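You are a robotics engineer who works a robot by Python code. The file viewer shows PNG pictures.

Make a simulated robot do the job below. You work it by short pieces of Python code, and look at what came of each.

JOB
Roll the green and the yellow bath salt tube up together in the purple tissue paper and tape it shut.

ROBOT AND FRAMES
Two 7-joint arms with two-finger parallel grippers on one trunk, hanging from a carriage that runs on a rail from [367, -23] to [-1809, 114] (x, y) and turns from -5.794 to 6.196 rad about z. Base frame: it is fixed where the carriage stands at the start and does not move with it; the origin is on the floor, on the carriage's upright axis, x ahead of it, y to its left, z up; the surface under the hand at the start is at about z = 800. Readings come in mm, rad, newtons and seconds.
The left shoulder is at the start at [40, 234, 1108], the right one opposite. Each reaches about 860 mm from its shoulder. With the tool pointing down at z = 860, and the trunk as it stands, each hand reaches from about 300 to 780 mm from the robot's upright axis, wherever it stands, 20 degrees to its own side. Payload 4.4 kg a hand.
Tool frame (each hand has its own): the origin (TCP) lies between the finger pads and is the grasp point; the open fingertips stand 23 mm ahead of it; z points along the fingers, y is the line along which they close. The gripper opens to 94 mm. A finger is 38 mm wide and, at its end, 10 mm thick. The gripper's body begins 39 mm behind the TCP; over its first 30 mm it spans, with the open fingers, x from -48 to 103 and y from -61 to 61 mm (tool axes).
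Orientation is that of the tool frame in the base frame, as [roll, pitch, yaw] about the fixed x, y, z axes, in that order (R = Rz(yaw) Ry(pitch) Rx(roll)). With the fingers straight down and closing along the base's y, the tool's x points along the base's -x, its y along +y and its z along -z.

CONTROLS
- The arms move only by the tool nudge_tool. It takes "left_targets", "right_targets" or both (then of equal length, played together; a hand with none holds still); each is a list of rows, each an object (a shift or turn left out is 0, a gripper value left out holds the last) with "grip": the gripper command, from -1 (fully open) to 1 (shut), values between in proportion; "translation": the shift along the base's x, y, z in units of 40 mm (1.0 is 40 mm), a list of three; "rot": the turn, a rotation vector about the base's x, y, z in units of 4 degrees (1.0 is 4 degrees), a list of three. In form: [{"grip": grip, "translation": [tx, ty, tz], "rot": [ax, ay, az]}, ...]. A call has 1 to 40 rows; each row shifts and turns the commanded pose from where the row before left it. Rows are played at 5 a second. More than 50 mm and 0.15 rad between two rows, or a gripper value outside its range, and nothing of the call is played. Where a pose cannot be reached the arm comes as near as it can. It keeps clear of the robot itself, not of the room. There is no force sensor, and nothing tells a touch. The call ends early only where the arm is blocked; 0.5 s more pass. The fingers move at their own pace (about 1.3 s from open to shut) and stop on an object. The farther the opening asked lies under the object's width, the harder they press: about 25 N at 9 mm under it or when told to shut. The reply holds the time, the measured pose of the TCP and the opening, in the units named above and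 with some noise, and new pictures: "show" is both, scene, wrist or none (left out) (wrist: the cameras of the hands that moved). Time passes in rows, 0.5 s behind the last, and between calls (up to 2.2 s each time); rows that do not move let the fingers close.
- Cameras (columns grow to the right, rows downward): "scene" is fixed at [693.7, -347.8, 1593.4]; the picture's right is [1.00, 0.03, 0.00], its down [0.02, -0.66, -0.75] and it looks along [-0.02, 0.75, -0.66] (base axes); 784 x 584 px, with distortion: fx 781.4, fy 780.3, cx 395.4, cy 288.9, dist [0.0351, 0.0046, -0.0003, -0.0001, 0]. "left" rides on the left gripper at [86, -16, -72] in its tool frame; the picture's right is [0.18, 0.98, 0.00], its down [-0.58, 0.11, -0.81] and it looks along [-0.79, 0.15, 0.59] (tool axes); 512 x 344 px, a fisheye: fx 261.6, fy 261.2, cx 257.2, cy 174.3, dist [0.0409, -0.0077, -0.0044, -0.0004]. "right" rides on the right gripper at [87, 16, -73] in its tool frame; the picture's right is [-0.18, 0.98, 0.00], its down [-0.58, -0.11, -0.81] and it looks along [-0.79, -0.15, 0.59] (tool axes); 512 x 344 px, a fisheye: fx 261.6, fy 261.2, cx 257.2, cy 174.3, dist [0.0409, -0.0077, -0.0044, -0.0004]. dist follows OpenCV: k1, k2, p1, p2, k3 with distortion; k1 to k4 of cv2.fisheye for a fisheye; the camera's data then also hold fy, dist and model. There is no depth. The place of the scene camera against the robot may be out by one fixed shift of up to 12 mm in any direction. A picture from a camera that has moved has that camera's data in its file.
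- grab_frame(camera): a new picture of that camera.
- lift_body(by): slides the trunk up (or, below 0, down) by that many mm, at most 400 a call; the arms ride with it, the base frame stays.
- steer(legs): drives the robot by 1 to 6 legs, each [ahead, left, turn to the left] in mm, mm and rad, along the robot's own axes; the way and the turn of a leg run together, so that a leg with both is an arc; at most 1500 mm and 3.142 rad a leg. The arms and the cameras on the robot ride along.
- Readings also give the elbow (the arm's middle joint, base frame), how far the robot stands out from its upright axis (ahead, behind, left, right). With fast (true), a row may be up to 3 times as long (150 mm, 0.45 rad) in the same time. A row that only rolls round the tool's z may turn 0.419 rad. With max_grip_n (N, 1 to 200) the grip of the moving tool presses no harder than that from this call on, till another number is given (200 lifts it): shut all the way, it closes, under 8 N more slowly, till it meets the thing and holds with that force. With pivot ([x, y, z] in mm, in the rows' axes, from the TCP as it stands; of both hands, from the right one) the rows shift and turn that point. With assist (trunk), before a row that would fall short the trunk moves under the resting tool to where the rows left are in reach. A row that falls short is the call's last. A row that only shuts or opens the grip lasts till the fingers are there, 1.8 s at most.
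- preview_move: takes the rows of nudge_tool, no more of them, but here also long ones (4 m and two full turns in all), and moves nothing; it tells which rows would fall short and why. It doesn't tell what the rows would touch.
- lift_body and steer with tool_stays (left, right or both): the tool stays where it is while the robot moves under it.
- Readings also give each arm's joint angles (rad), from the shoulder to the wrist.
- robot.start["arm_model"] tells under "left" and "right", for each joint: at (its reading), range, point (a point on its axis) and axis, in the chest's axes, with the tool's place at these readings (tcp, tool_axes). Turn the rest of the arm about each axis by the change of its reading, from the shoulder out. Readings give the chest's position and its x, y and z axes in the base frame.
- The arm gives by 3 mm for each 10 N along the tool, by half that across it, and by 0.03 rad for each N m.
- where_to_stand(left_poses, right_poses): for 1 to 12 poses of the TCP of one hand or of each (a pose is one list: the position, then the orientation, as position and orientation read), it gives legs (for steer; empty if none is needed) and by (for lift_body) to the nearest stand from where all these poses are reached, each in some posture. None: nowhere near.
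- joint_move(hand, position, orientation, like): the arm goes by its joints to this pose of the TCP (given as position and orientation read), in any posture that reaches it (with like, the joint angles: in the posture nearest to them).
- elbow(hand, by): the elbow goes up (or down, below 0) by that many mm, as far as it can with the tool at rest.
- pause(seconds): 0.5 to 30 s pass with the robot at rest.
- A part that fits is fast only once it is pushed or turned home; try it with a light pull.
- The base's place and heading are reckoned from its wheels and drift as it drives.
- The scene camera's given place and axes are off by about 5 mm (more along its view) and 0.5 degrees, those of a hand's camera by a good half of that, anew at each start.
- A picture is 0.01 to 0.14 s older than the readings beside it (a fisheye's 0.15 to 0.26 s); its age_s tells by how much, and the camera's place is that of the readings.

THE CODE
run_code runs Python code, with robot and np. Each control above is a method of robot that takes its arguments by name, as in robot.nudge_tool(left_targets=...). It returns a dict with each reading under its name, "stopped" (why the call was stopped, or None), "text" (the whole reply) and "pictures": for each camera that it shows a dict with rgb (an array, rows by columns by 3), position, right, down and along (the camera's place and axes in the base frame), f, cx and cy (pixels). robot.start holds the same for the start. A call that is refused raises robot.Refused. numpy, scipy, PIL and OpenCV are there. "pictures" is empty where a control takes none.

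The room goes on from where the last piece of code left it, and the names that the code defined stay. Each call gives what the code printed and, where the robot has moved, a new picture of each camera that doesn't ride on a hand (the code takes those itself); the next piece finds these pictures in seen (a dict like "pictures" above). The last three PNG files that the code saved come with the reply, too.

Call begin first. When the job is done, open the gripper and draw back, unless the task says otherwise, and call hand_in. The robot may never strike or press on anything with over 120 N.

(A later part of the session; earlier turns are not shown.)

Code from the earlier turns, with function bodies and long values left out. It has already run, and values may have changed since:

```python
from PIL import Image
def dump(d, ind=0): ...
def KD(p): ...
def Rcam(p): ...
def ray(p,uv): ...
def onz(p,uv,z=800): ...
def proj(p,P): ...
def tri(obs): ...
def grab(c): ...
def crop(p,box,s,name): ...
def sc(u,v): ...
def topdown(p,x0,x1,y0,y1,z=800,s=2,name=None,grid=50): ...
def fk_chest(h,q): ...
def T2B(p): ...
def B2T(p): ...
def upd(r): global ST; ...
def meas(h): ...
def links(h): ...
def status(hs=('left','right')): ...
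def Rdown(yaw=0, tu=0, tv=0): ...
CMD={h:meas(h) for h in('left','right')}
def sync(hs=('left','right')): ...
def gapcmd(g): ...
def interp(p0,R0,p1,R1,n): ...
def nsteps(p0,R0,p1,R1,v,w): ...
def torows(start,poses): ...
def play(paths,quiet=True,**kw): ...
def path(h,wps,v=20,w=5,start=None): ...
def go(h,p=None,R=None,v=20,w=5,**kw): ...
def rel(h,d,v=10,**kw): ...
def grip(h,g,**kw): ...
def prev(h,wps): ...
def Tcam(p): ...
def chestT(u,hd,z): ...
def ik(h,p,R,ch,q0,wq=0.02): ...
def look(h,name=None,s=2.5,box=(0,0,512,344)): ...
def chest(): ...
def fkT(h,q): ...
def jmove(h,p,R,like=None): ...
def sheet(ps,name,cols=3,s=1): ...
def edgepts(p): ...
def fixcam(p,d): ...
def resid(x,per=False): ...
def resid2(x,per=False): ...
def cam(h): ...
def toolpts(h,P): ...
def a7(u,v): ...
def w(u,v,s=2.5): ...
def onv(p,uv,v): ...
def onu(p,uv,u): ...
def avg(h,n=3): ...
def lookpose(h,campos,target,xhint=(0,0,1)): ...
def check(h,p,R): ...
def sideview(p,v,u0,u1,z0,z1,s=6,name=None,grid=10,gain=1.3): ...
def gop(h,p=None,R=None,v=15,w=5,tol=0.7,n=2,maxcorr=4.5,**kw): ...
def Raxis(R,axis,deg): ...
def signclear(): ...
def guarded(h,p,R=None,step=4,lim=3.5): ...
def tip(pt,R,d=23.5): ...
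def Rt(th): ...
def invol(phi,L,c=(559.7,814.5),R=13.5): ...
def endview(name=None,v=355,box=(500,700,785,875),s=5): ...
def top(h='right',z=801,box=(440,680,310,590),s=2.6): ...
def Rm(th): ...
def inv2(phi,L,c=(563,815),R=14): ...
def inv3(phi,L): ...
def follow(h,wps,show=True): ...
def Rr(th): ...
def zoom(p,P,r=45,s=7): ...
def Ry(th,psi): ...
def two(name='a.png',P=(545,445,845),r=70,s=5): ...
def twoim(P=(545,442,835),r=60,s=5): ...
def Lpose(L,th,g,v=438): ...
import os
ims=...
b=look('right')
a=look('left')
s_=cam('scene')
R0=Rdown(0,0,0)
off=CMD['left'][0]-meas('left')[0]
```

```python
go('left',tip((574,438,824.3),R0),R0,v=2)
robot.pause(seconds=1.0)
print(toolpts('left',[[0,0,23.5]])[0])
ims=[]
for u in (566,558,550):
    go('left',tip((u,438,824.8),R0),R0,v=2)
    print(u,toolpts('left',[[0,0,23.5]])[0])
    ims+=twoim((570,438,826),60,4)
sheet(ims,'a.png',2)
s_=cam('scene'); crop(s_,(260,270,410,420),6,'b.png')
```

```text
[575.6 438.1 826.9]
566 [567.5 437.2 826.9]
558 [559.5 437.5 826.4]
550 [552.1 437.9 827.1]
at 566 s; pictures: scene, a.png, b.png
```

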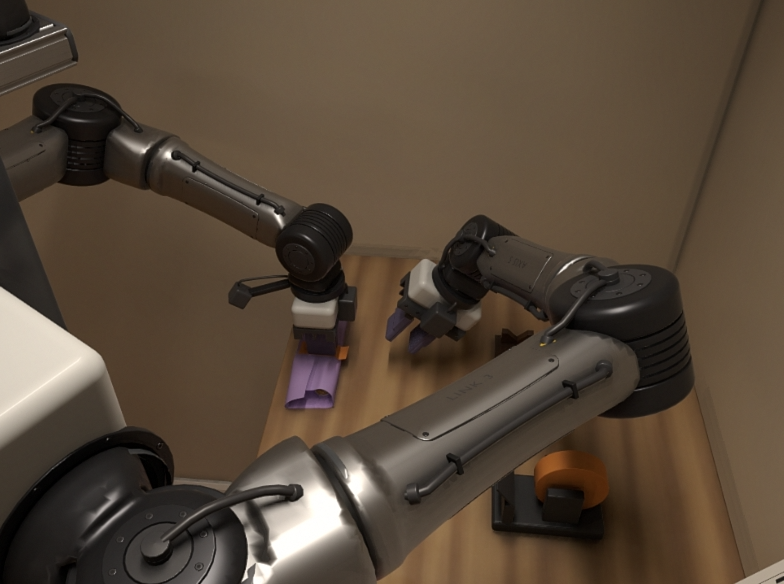

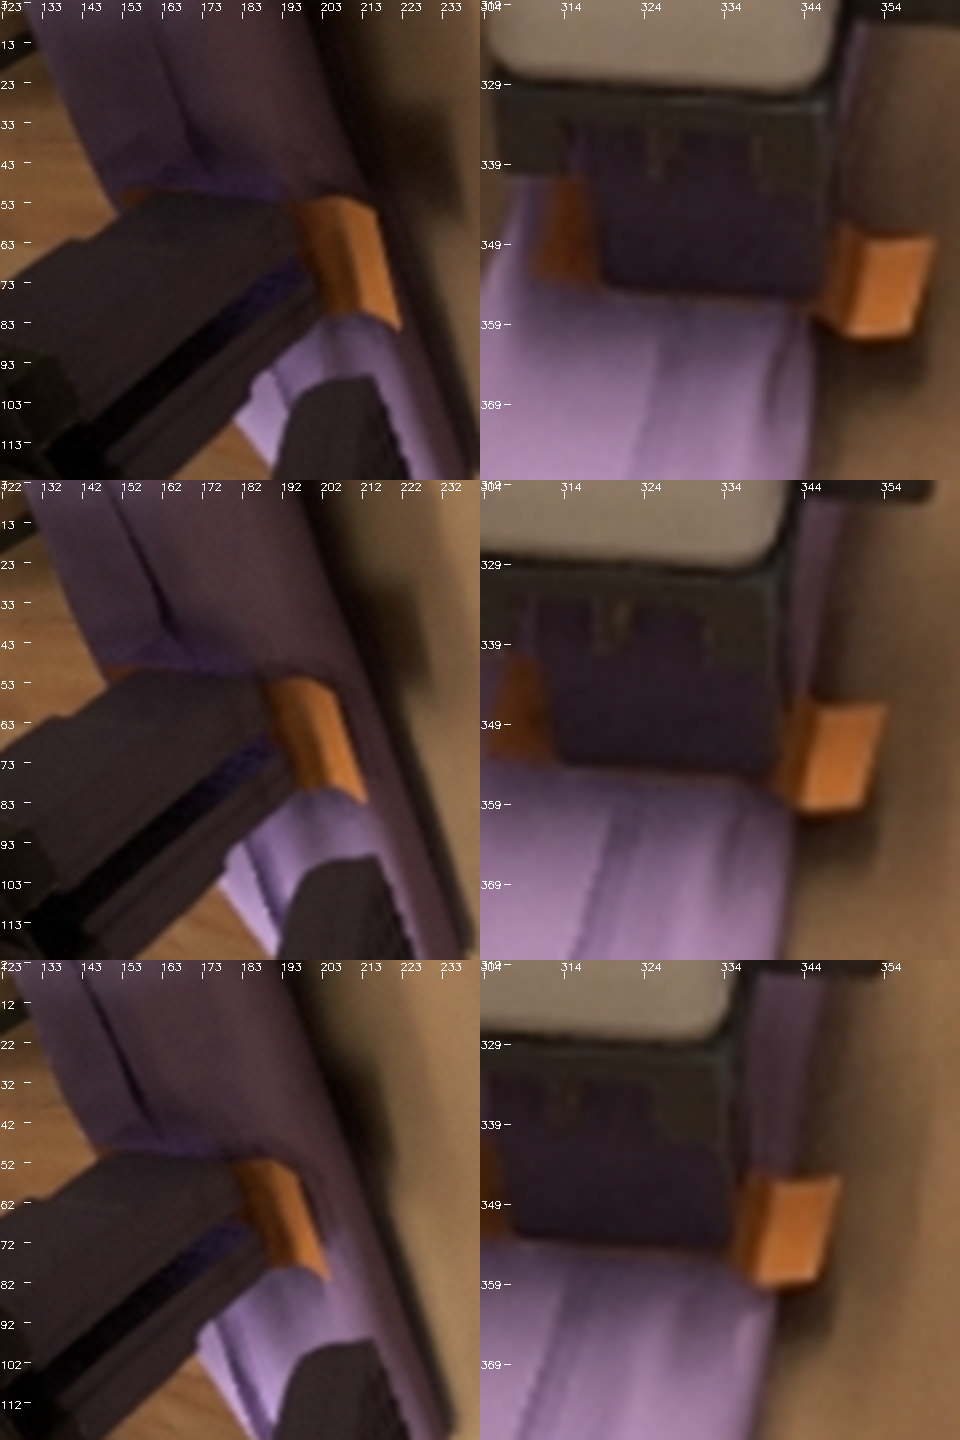

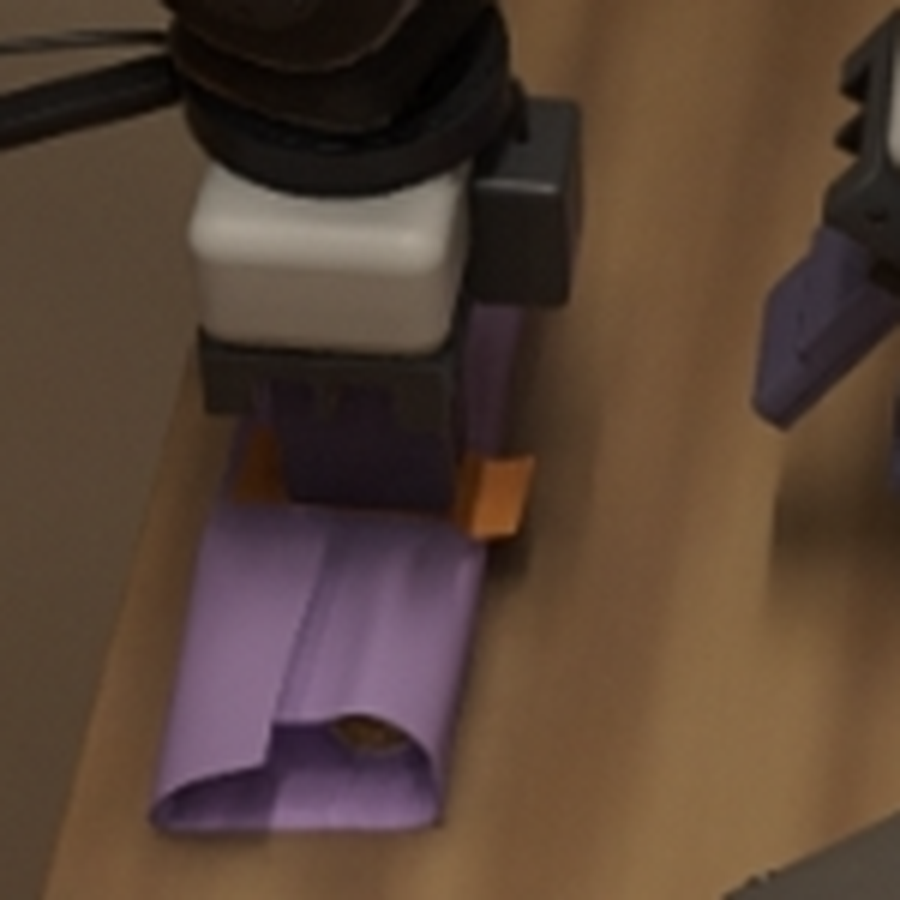

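```python
rel('left',(0,0,10),v=2)
rel('left',(0,0,45),v=12)
b=look('right'); a=look('left'); s_=cam('scene')
sheet([zoom(b,(555,438,826),60,5),zoom(a,(555,438,826),60,5),zoom(s_,(555,438,826),60,5)],'a.png',3)
go('left',(470,500,940),R0,v=20)
s_=cam('scene')
topdown(s_,480,640,330,580,z=828,s=4,name='b.png',grid=20)
status()
```

```text
left T [470.2 499.4 939.3] z [-0.001, -0.004, -1.0] x [-1.0, -0.0, 0.001] gap 4.7 elbow [ 146.2  529.6 1142. ] q [1.52, 0.7, -1.69, 1.9, 1.49, -1.44, 0.19]
right T [671.8 439.3 877.9] z [-0.571, 0.006, -0.821] x [0.006, 1.0, 0.003] gap 25.9 elbow [ 853.5  159.5 1156.3] q [1.6, 0.38, -2.07, 1.39, -0.75, 0.94, 0.05]
t 570.2 base [347.6, -22.1, 0.956] chest [349.7, -21.5, 1162.2] stopped None
at 570 s; pictures: scene, a.png, b.png
```

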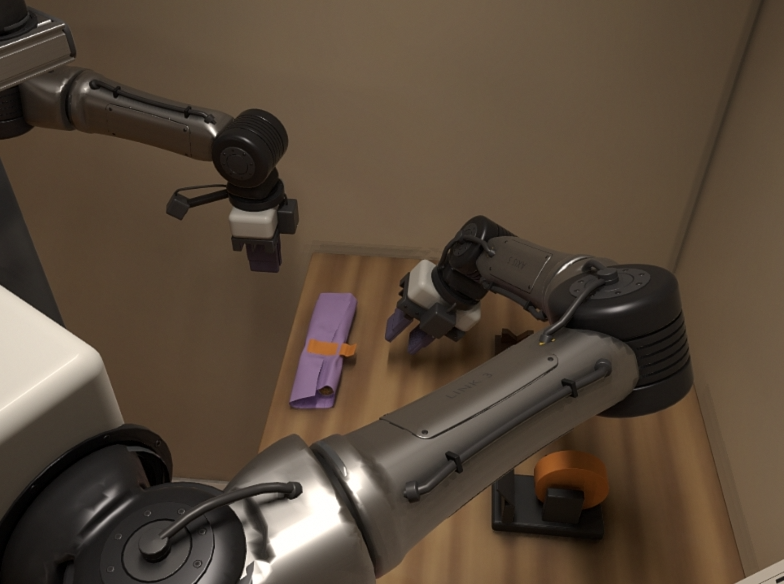

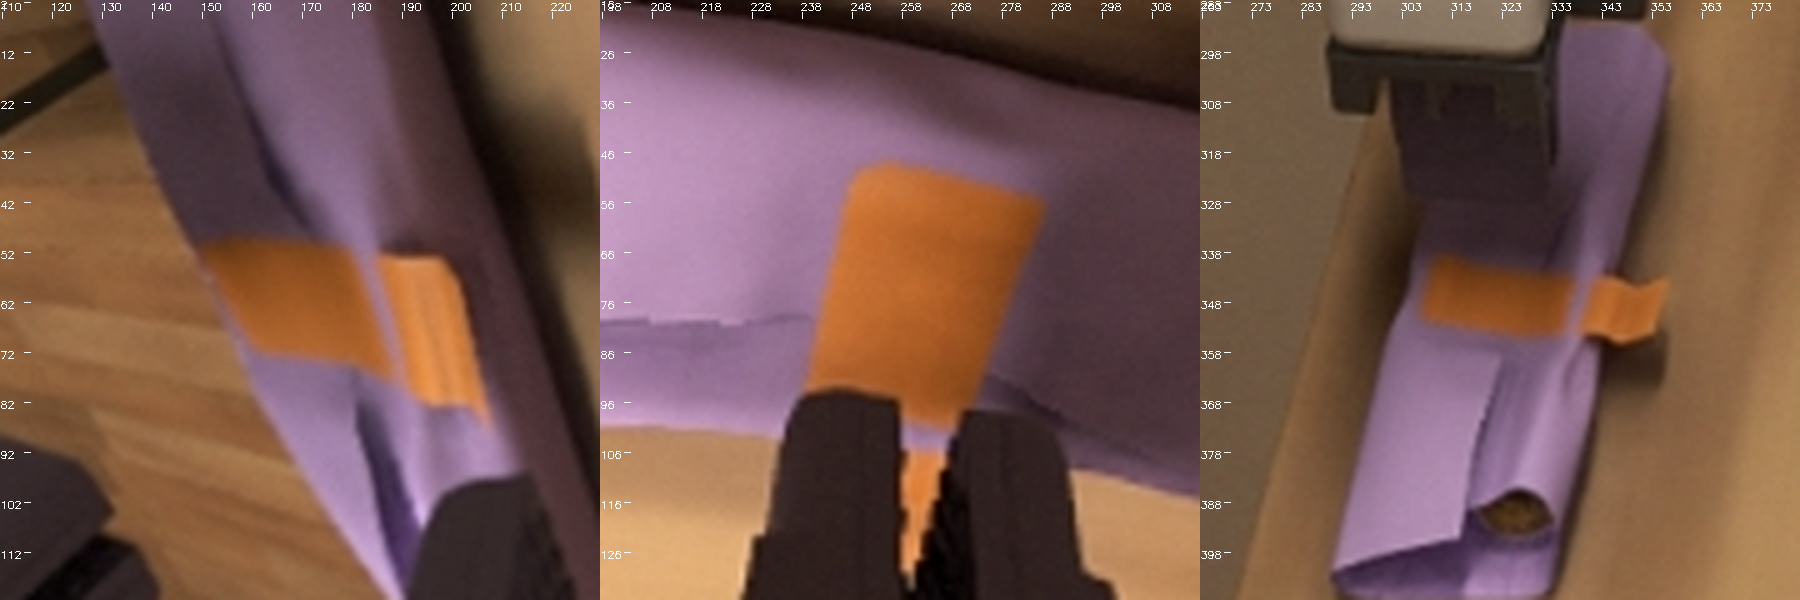

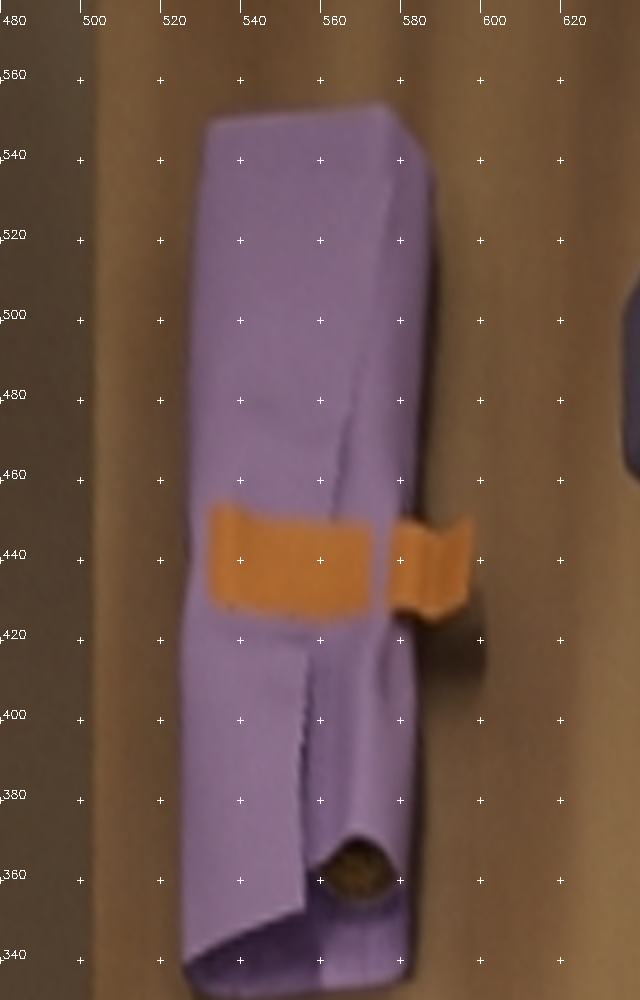

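```python
RL=Rdown(0,0,-10)
print(prev('left',[((430,470,930),RL)]) if True else '')
go('left',(430,470,930),RL,v=20)
grip('left',90)
R9=Rr(0)
print(prev('right',[(tip((620,438,875),Rr(20)),Rr(20)),(tip((552,438,860),R9),R9),(tip((552,438,804),R9),R9),(tip((620,438,804),R9),R9)]))
```

```text
every row is in reach
every row is in reach
at 573 s; pictures: scene
```

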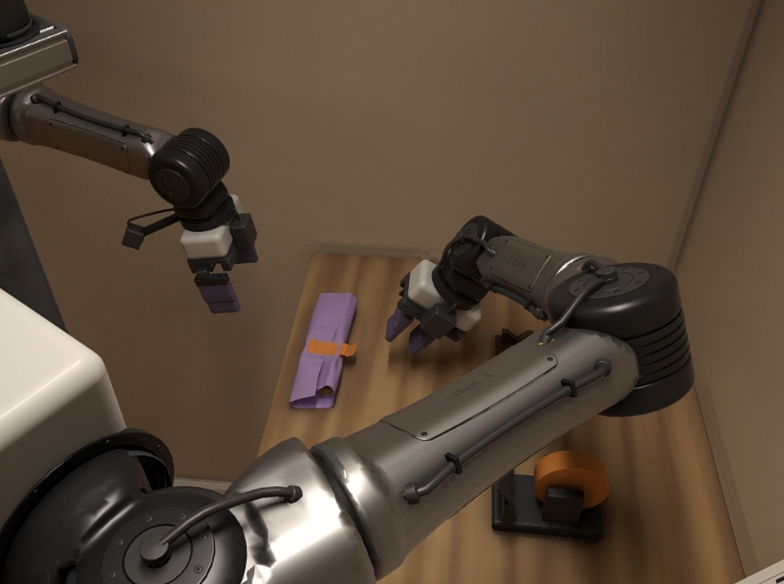

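```python
play({'right':path('right',[(tip((625,438,875),Rr(20)),Rr(20))],15,4)})
grip('right',68)
gop('right',tip((551,438,852),R9),R9,v=12)
b=look('right'); a=look('left'); s_=cam('scene')
sheet([zoom(b,(555,438,826),100,3),zoom(a,(555,438,826),100,3),zoom(s_,(555,438,826),60,5)],'a.png',3)
sideview(b,450,500,620,790,870,7,'b.png')
status()
```

```text
left T [430.4 468.3 927.9] z [0.171, -0.0, -0.985] x [-0.985, 0.006, -0.171] gap 89.3 elbow [  84.8  521.  1133.2] q [1.52, 0.87, -1.7, 2.14, 1.4, -1.28, 0.26]
right T [549.1 438.5 876.4] z [0.003, -0.002, -1.0] x [-0.0, 1.0, -0.002] gap 68.1 elbow [ 723.9  244.9 1237.2] q [1.85, -0.05, -2.27, 1.57, -1.21, 0.89, 0.84]
t 578.1 base [347.6, -22.1, 0.956] chest [350.6, -22.6, 1151.6] stopped None
at 578 s; pictures: scene, a.png, b.png
```

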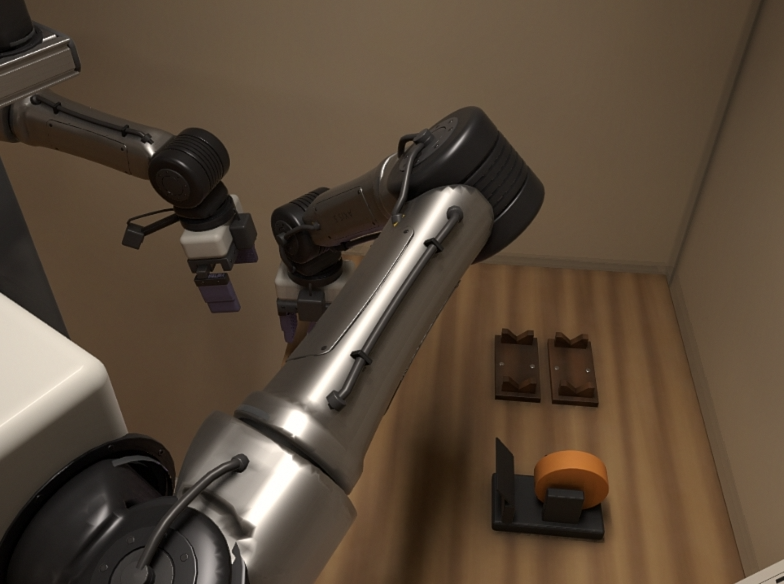

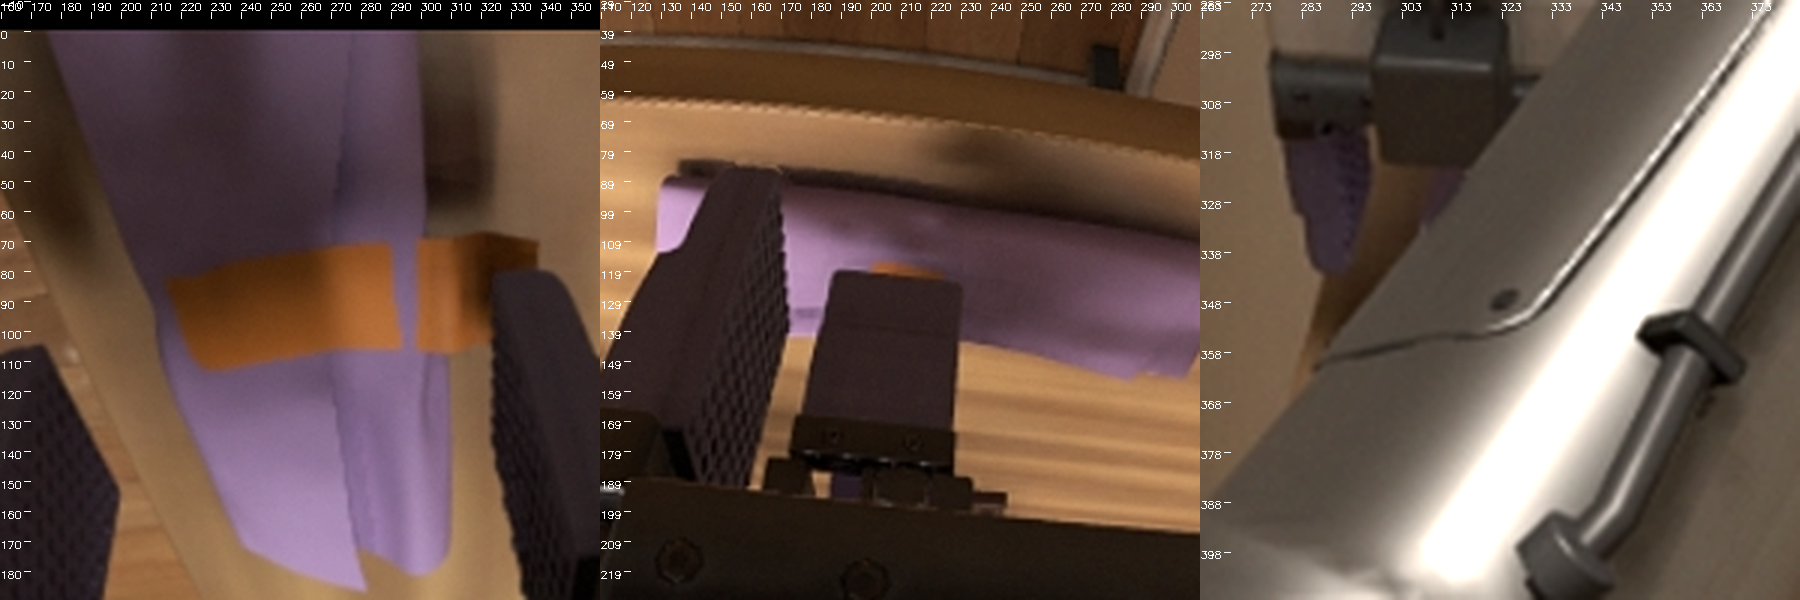

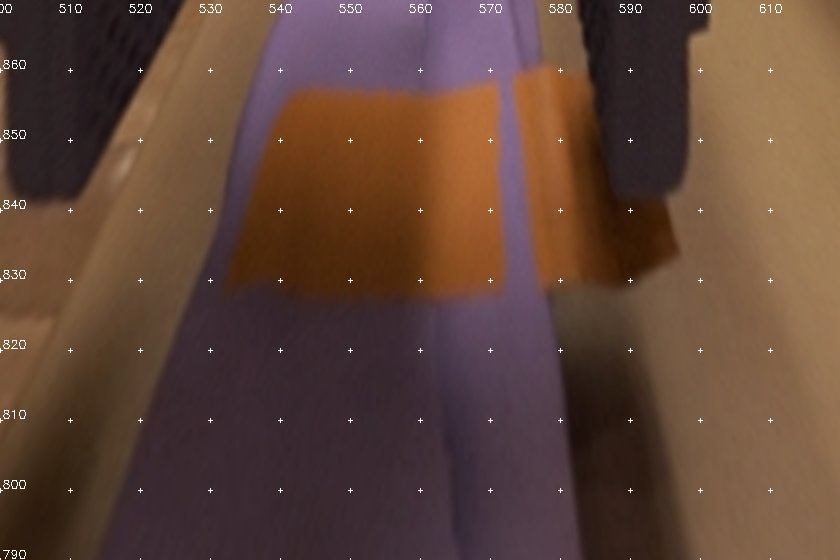

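```python
ims=[]
def sv(v=450,box=(505,625,790,860),s=5):
    b=look('right'); im=sideview(b,v,*box,s,'t.png'); im=np.array(Image.open('t.png')); os.remove('t.png'); return np.clip(im*1.4,0,255).astype(np.uint8)
for z in (833,825,818,811):
    go('right',tip((552,438,z),R9),R9,v=3)
    print(z,toolpts('right',[[0,0,23.5]])[0])
    ims.append(sv())
sheet(ims,'a.png',2)
look('right','b.png',2.5)
```

```text
833 [552.7 438.6 833.1]
825 [552.1 439.5 826.1]
818 [551.8 438.5 820.3]
811 [551.5 439.7 811.1]
at 583 s; pictures: scene, a.png, b.png
```

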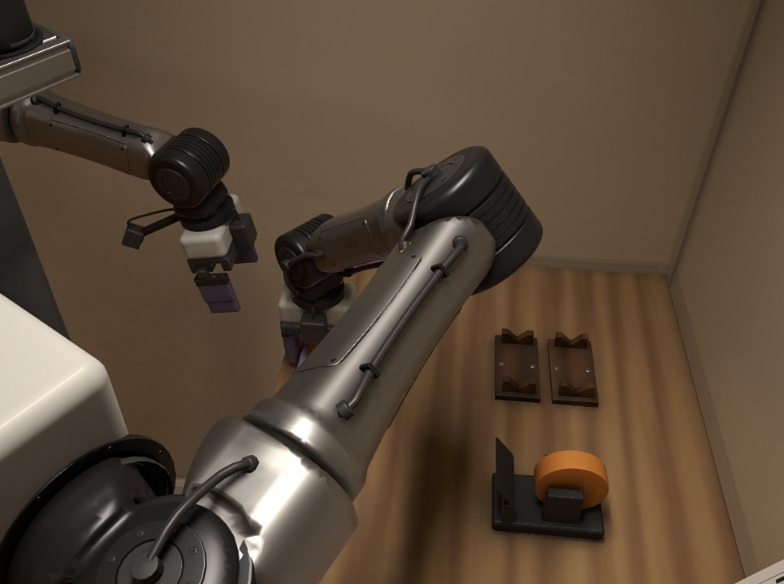

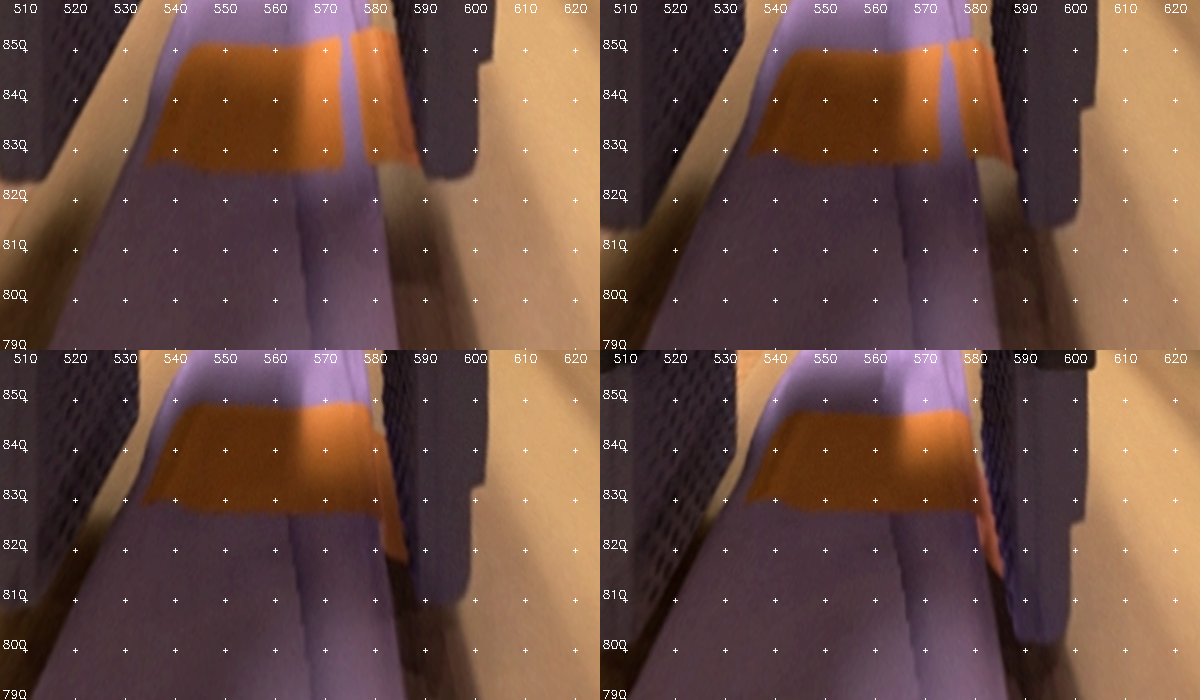

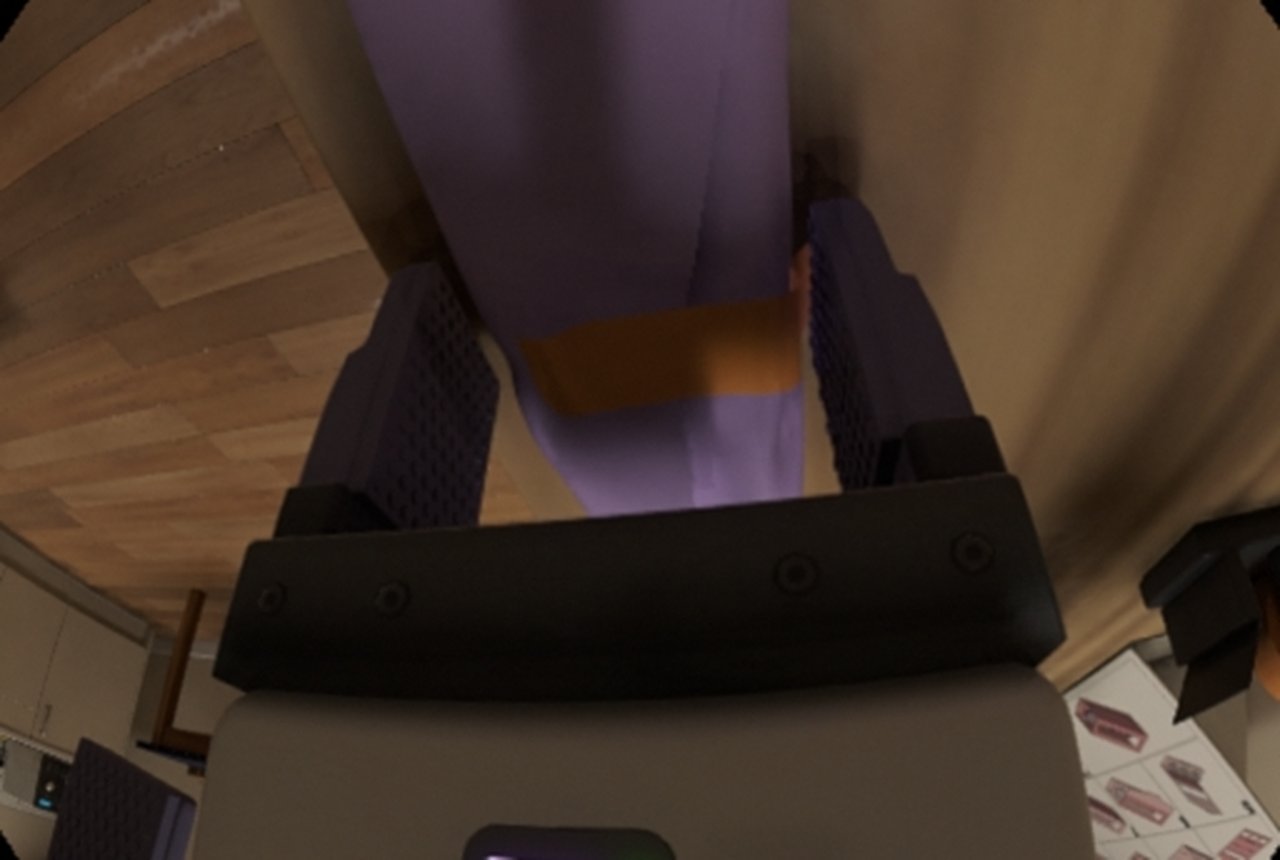

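```python
ims=[]
go('right',tip((554,438,805),R9),R9,v=2)
print(toolpts('right',[[0,0,23.5]])[0]); ims.append(sv())
grip('right',60,max_grip_n=7); ims.append(sv())
r=grip('right',30,max_grip_n=7); robot.pause(seconds=1.5); ims.append(sv())
status()
sheet(ims,'a.png',2)
look('right','b.png',2.5)
```

```text
[553.3 437.8 807.4]
left T [430.4 468.4 927.9] z [0.171, 0.002, -0.985] x [-0.985, 0.006, -0.171] gap 89.3 elbow [  84.   519.6 1130.7] q [1.52, 0.87, -1.7, 2.14, 1.4, -1.28, 0.26]
right T [553.2 437.9 831. ] z [-0.007, -0.003, -1.0] x [-0.001, 1.0, -0.003] gap 53.7 elbow [ 734.4  243.5 1184. ] q [1.72, -0.03, -2.24, 1.52, -1.34, 0.91, 0.87]
t 586.0 base [347.6, -22.1, 0.956] chest [349.5, -21.2, 1150.7] stopped None
at 588 s; pictures: scene, a.png, b.png
```

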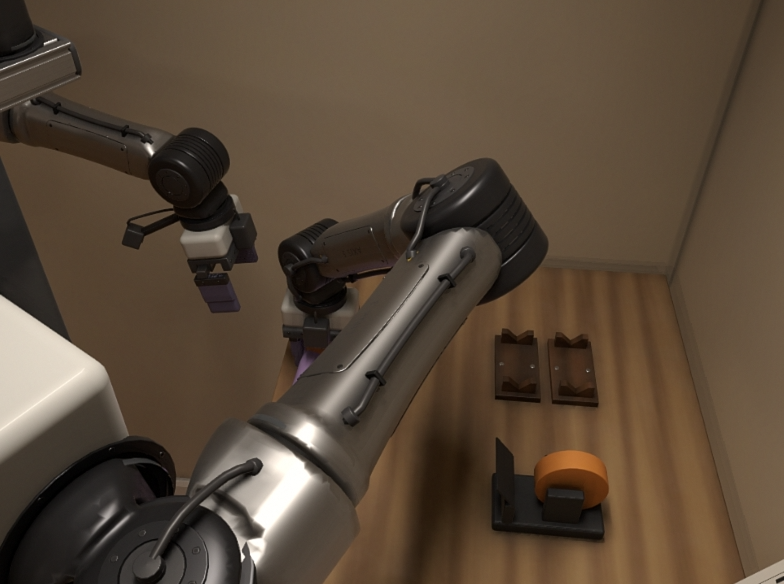

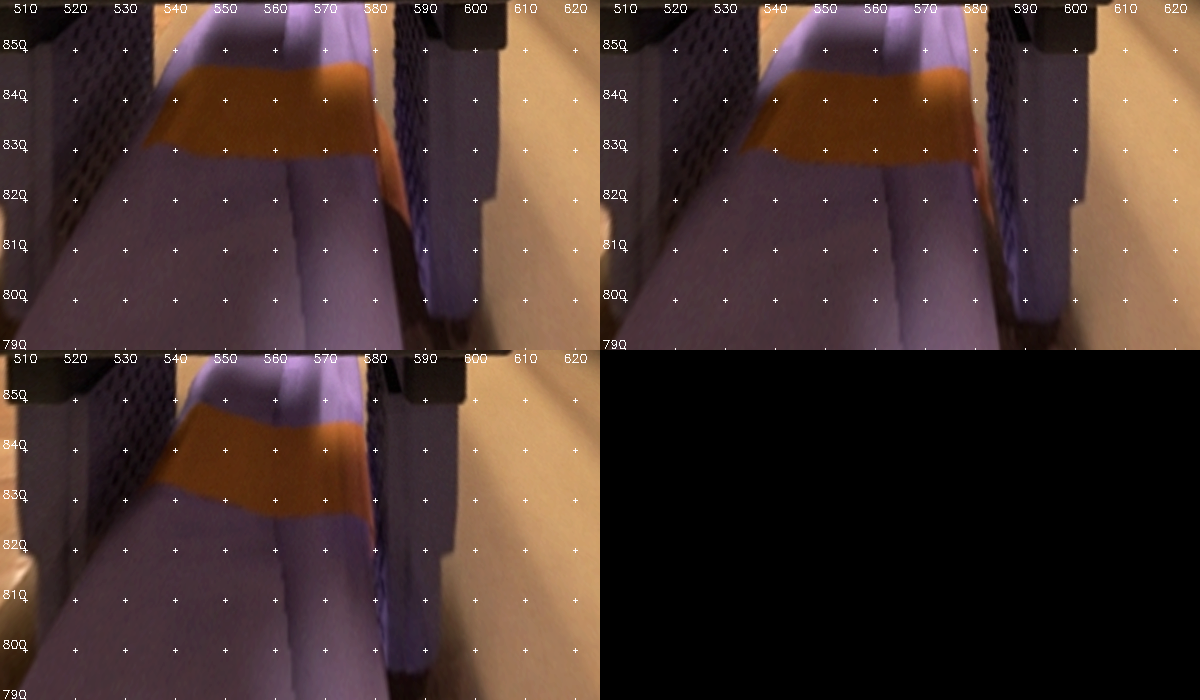

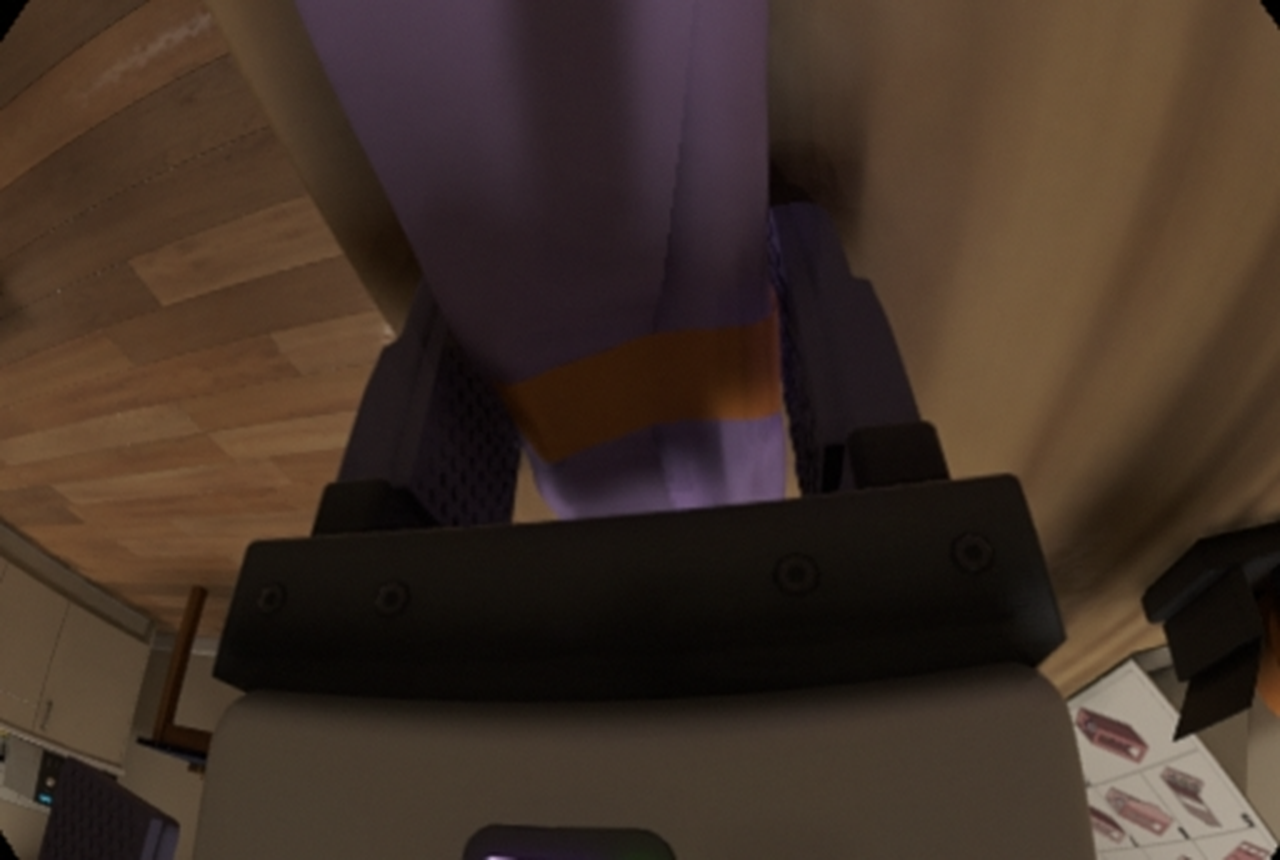

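```python
ims=[]
rel('right',(25,0,0),v=3); ims.append(look('right')); print(meas('right')[0]); 
rel('right',(45,0,0),v=4); ims.append(look('right')); 
robot.pause(seconds=1.0)
status()
ims.append(look('left')); 
sheet(ims,'a.png',2,1.5)
```

```text
[577.7 439.5 829.4]
left T [430.4 468.4 927.9] z [0.171, 0.002, -0.985] x [-0.985, 0.006, -0.171] gap 89.3 elbow [  82.6  520.6 1134.9] q [1.51, 0.87, -1.71, 2.14, 1.39, -1.27, 0.26]
right T [623.1 439.5 829.2] z [-0.007, -0.003, -1.0] x [-0.001, 1.0, -0.003] gap 53.5 elbow [ 782.9  223.  1175.4] q [1.67, 0.12, -2.21, 1.5, -1.39, 0.95, 0.74]
t 592.3 base [347.6, -22.1, 0.956] chest [349.8, -22.0, 1157.4] stopped None
at 593 s; pictures: scene, a.png
```

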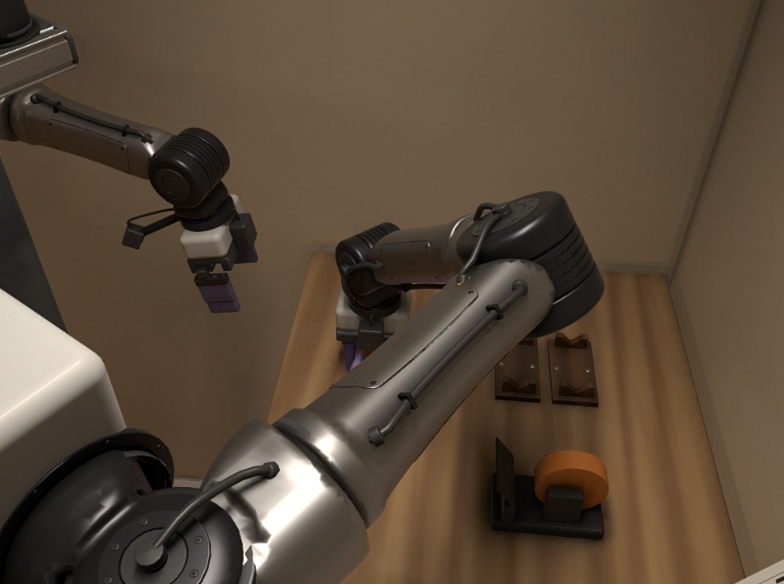

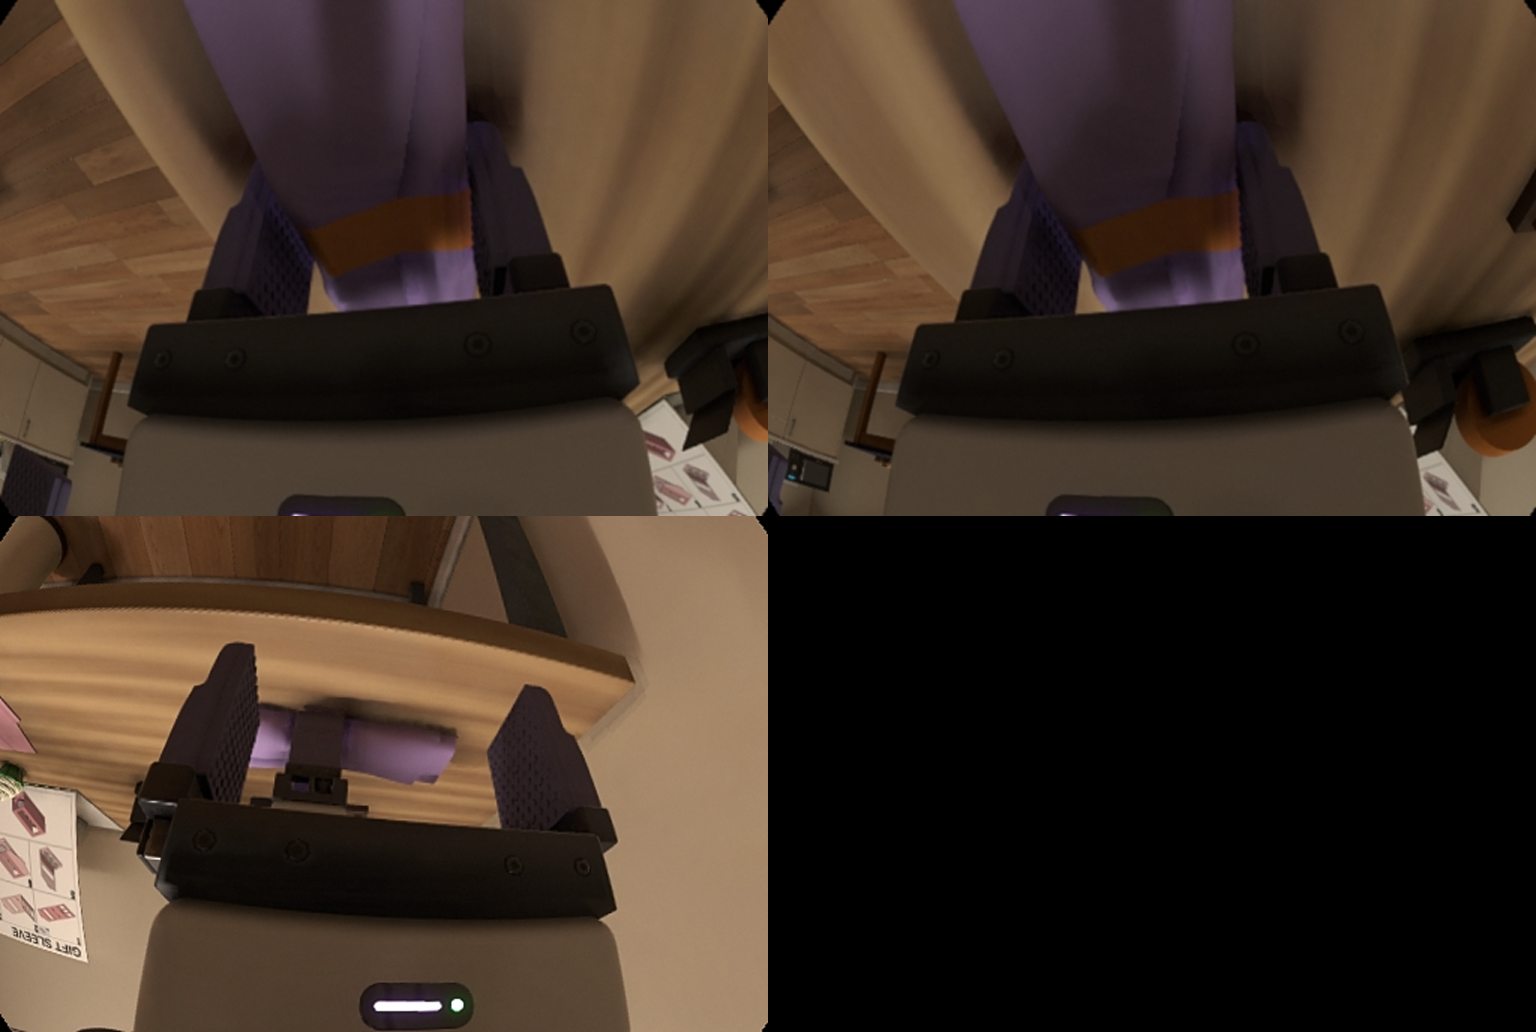

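```python
ims=[]
B=(575,695,790,860)
grip('right',62); ims.append(sv(box=B))
grip('right',76); ims.append(sv(box=B))
rel('right',(0,0,45),v=5); ims.append(sv(box=B))
play({'right':path('right',[(tip((700,438,862),Rr(35)),Rr(35))],12,4)})
sheet(ims,'a.png',2)
b=look('right','b.png',2.5); s_=cam('scene')
topdown(s_,550,710,330,580,z=828,s=4,name='c.png',grid=20)
status()
```

```text
left T [430.3 468.4 927.9] z [0.171, 0.002, -0.985] x [-0.985, 0.006, -0.171] gap 89.3 elbow [  82.6  520.6 1134.9] q [1.51, 0.87, -1.71, 2.14, 1.39, -1.27, 0.26]
right T [712.1 439.3 882.1] z [-0.577, -0.002, -0.816] x [-0.004, 1.0, -0.0] gap 76.4 elbow [ 869.8  138.5 1115.6] q [1.48, 0.45, -1.84, 1.3, -0.91, 1.13, 0.06]
t 599.6 base [347.6, -22.1, 0.956] chest [349.7, -22.0, 1157.4] stopped None
at 600 s; pictures: scene, a.png, b.png, c.png
```

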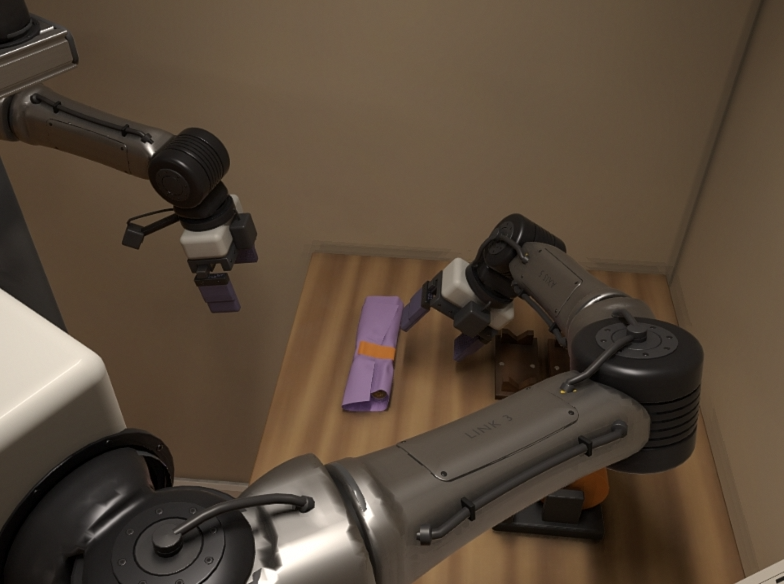

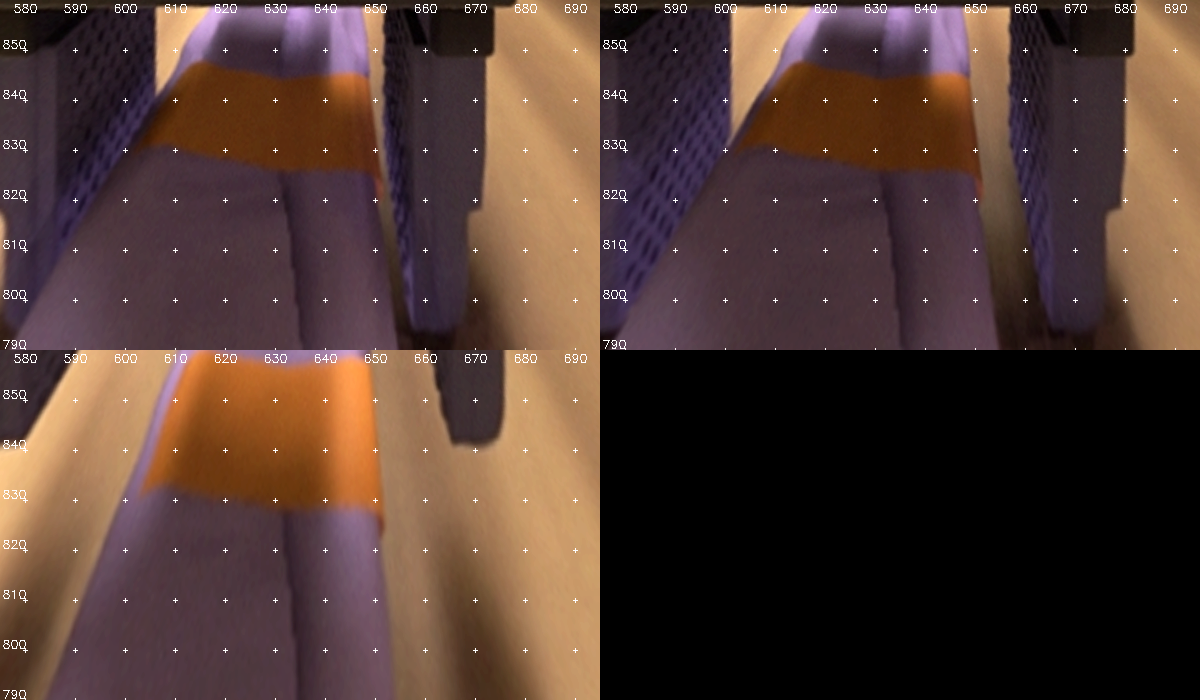

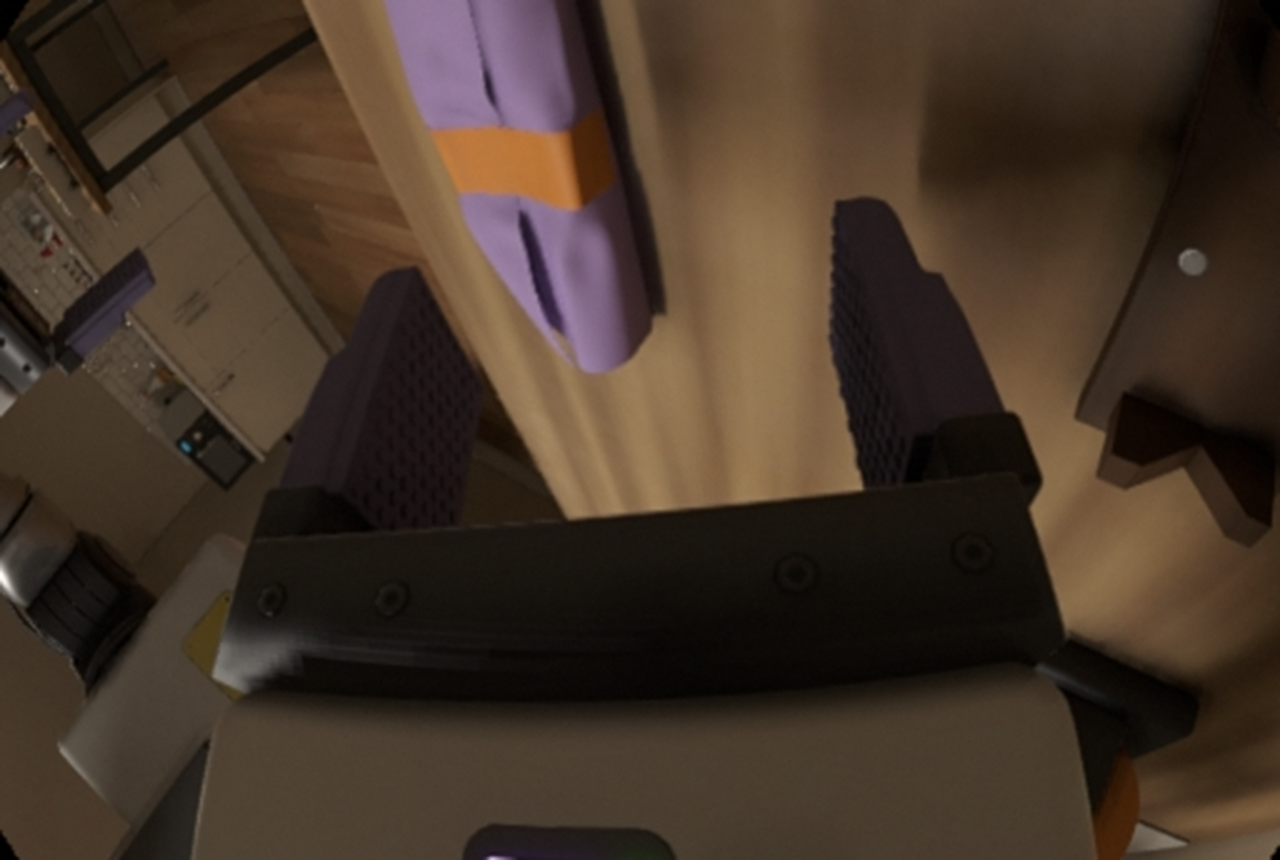

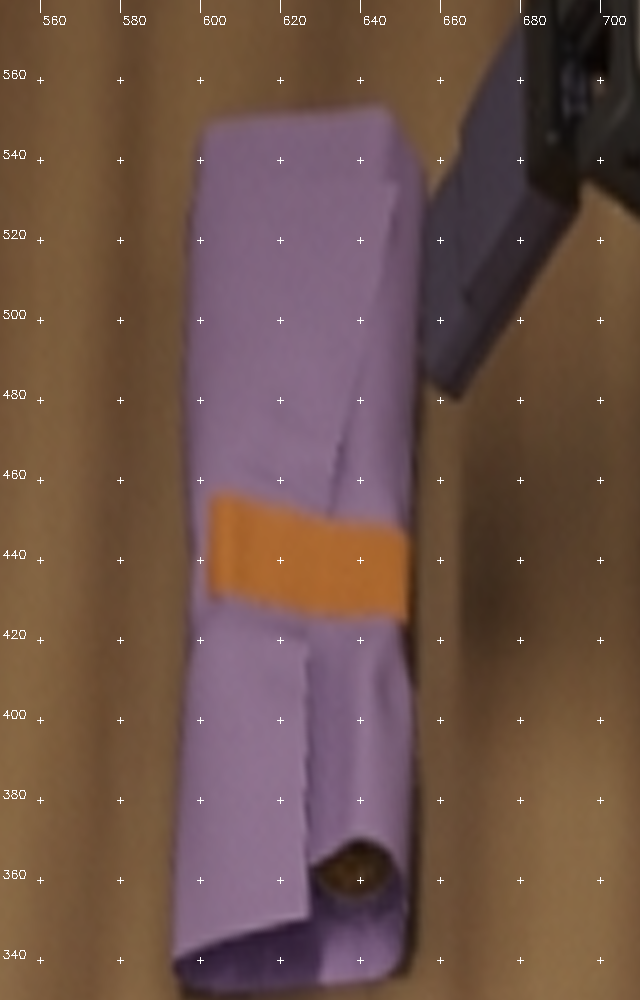

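```python
play({'right':path('right',[(tip((735,438,880),Rr(35)),Rr(35))],12,4)})
grip('left',4)
go('left',tip((560,440,880),R0),R0,v=18)
gop('left',tip((621,440,845),R0),R0,v=12)
print(toolpts('left',[[0,0,23.5]])[0])
for z in (834,829,826,824):
    go('left',tip((621,440,z),R0),R0,v=2)
    t_=toolpts('left',[[0,0,23.5]])[0]; print(z,t_)
    if t_[2]-z>3.6: break
robot.pause(seconds=1.5)
sheet(twoim((625,438,826),60,5),'a.png',2)
```

```text
[620.4 440.4 845.9]
834 [620.4 439.  834.2]
829 [620.7 438.9 830.2]
826 [621.1 440.1 827.5]
824 [620.8 440.2 827.2]
at 615 s; pictures: scene, a.png
```

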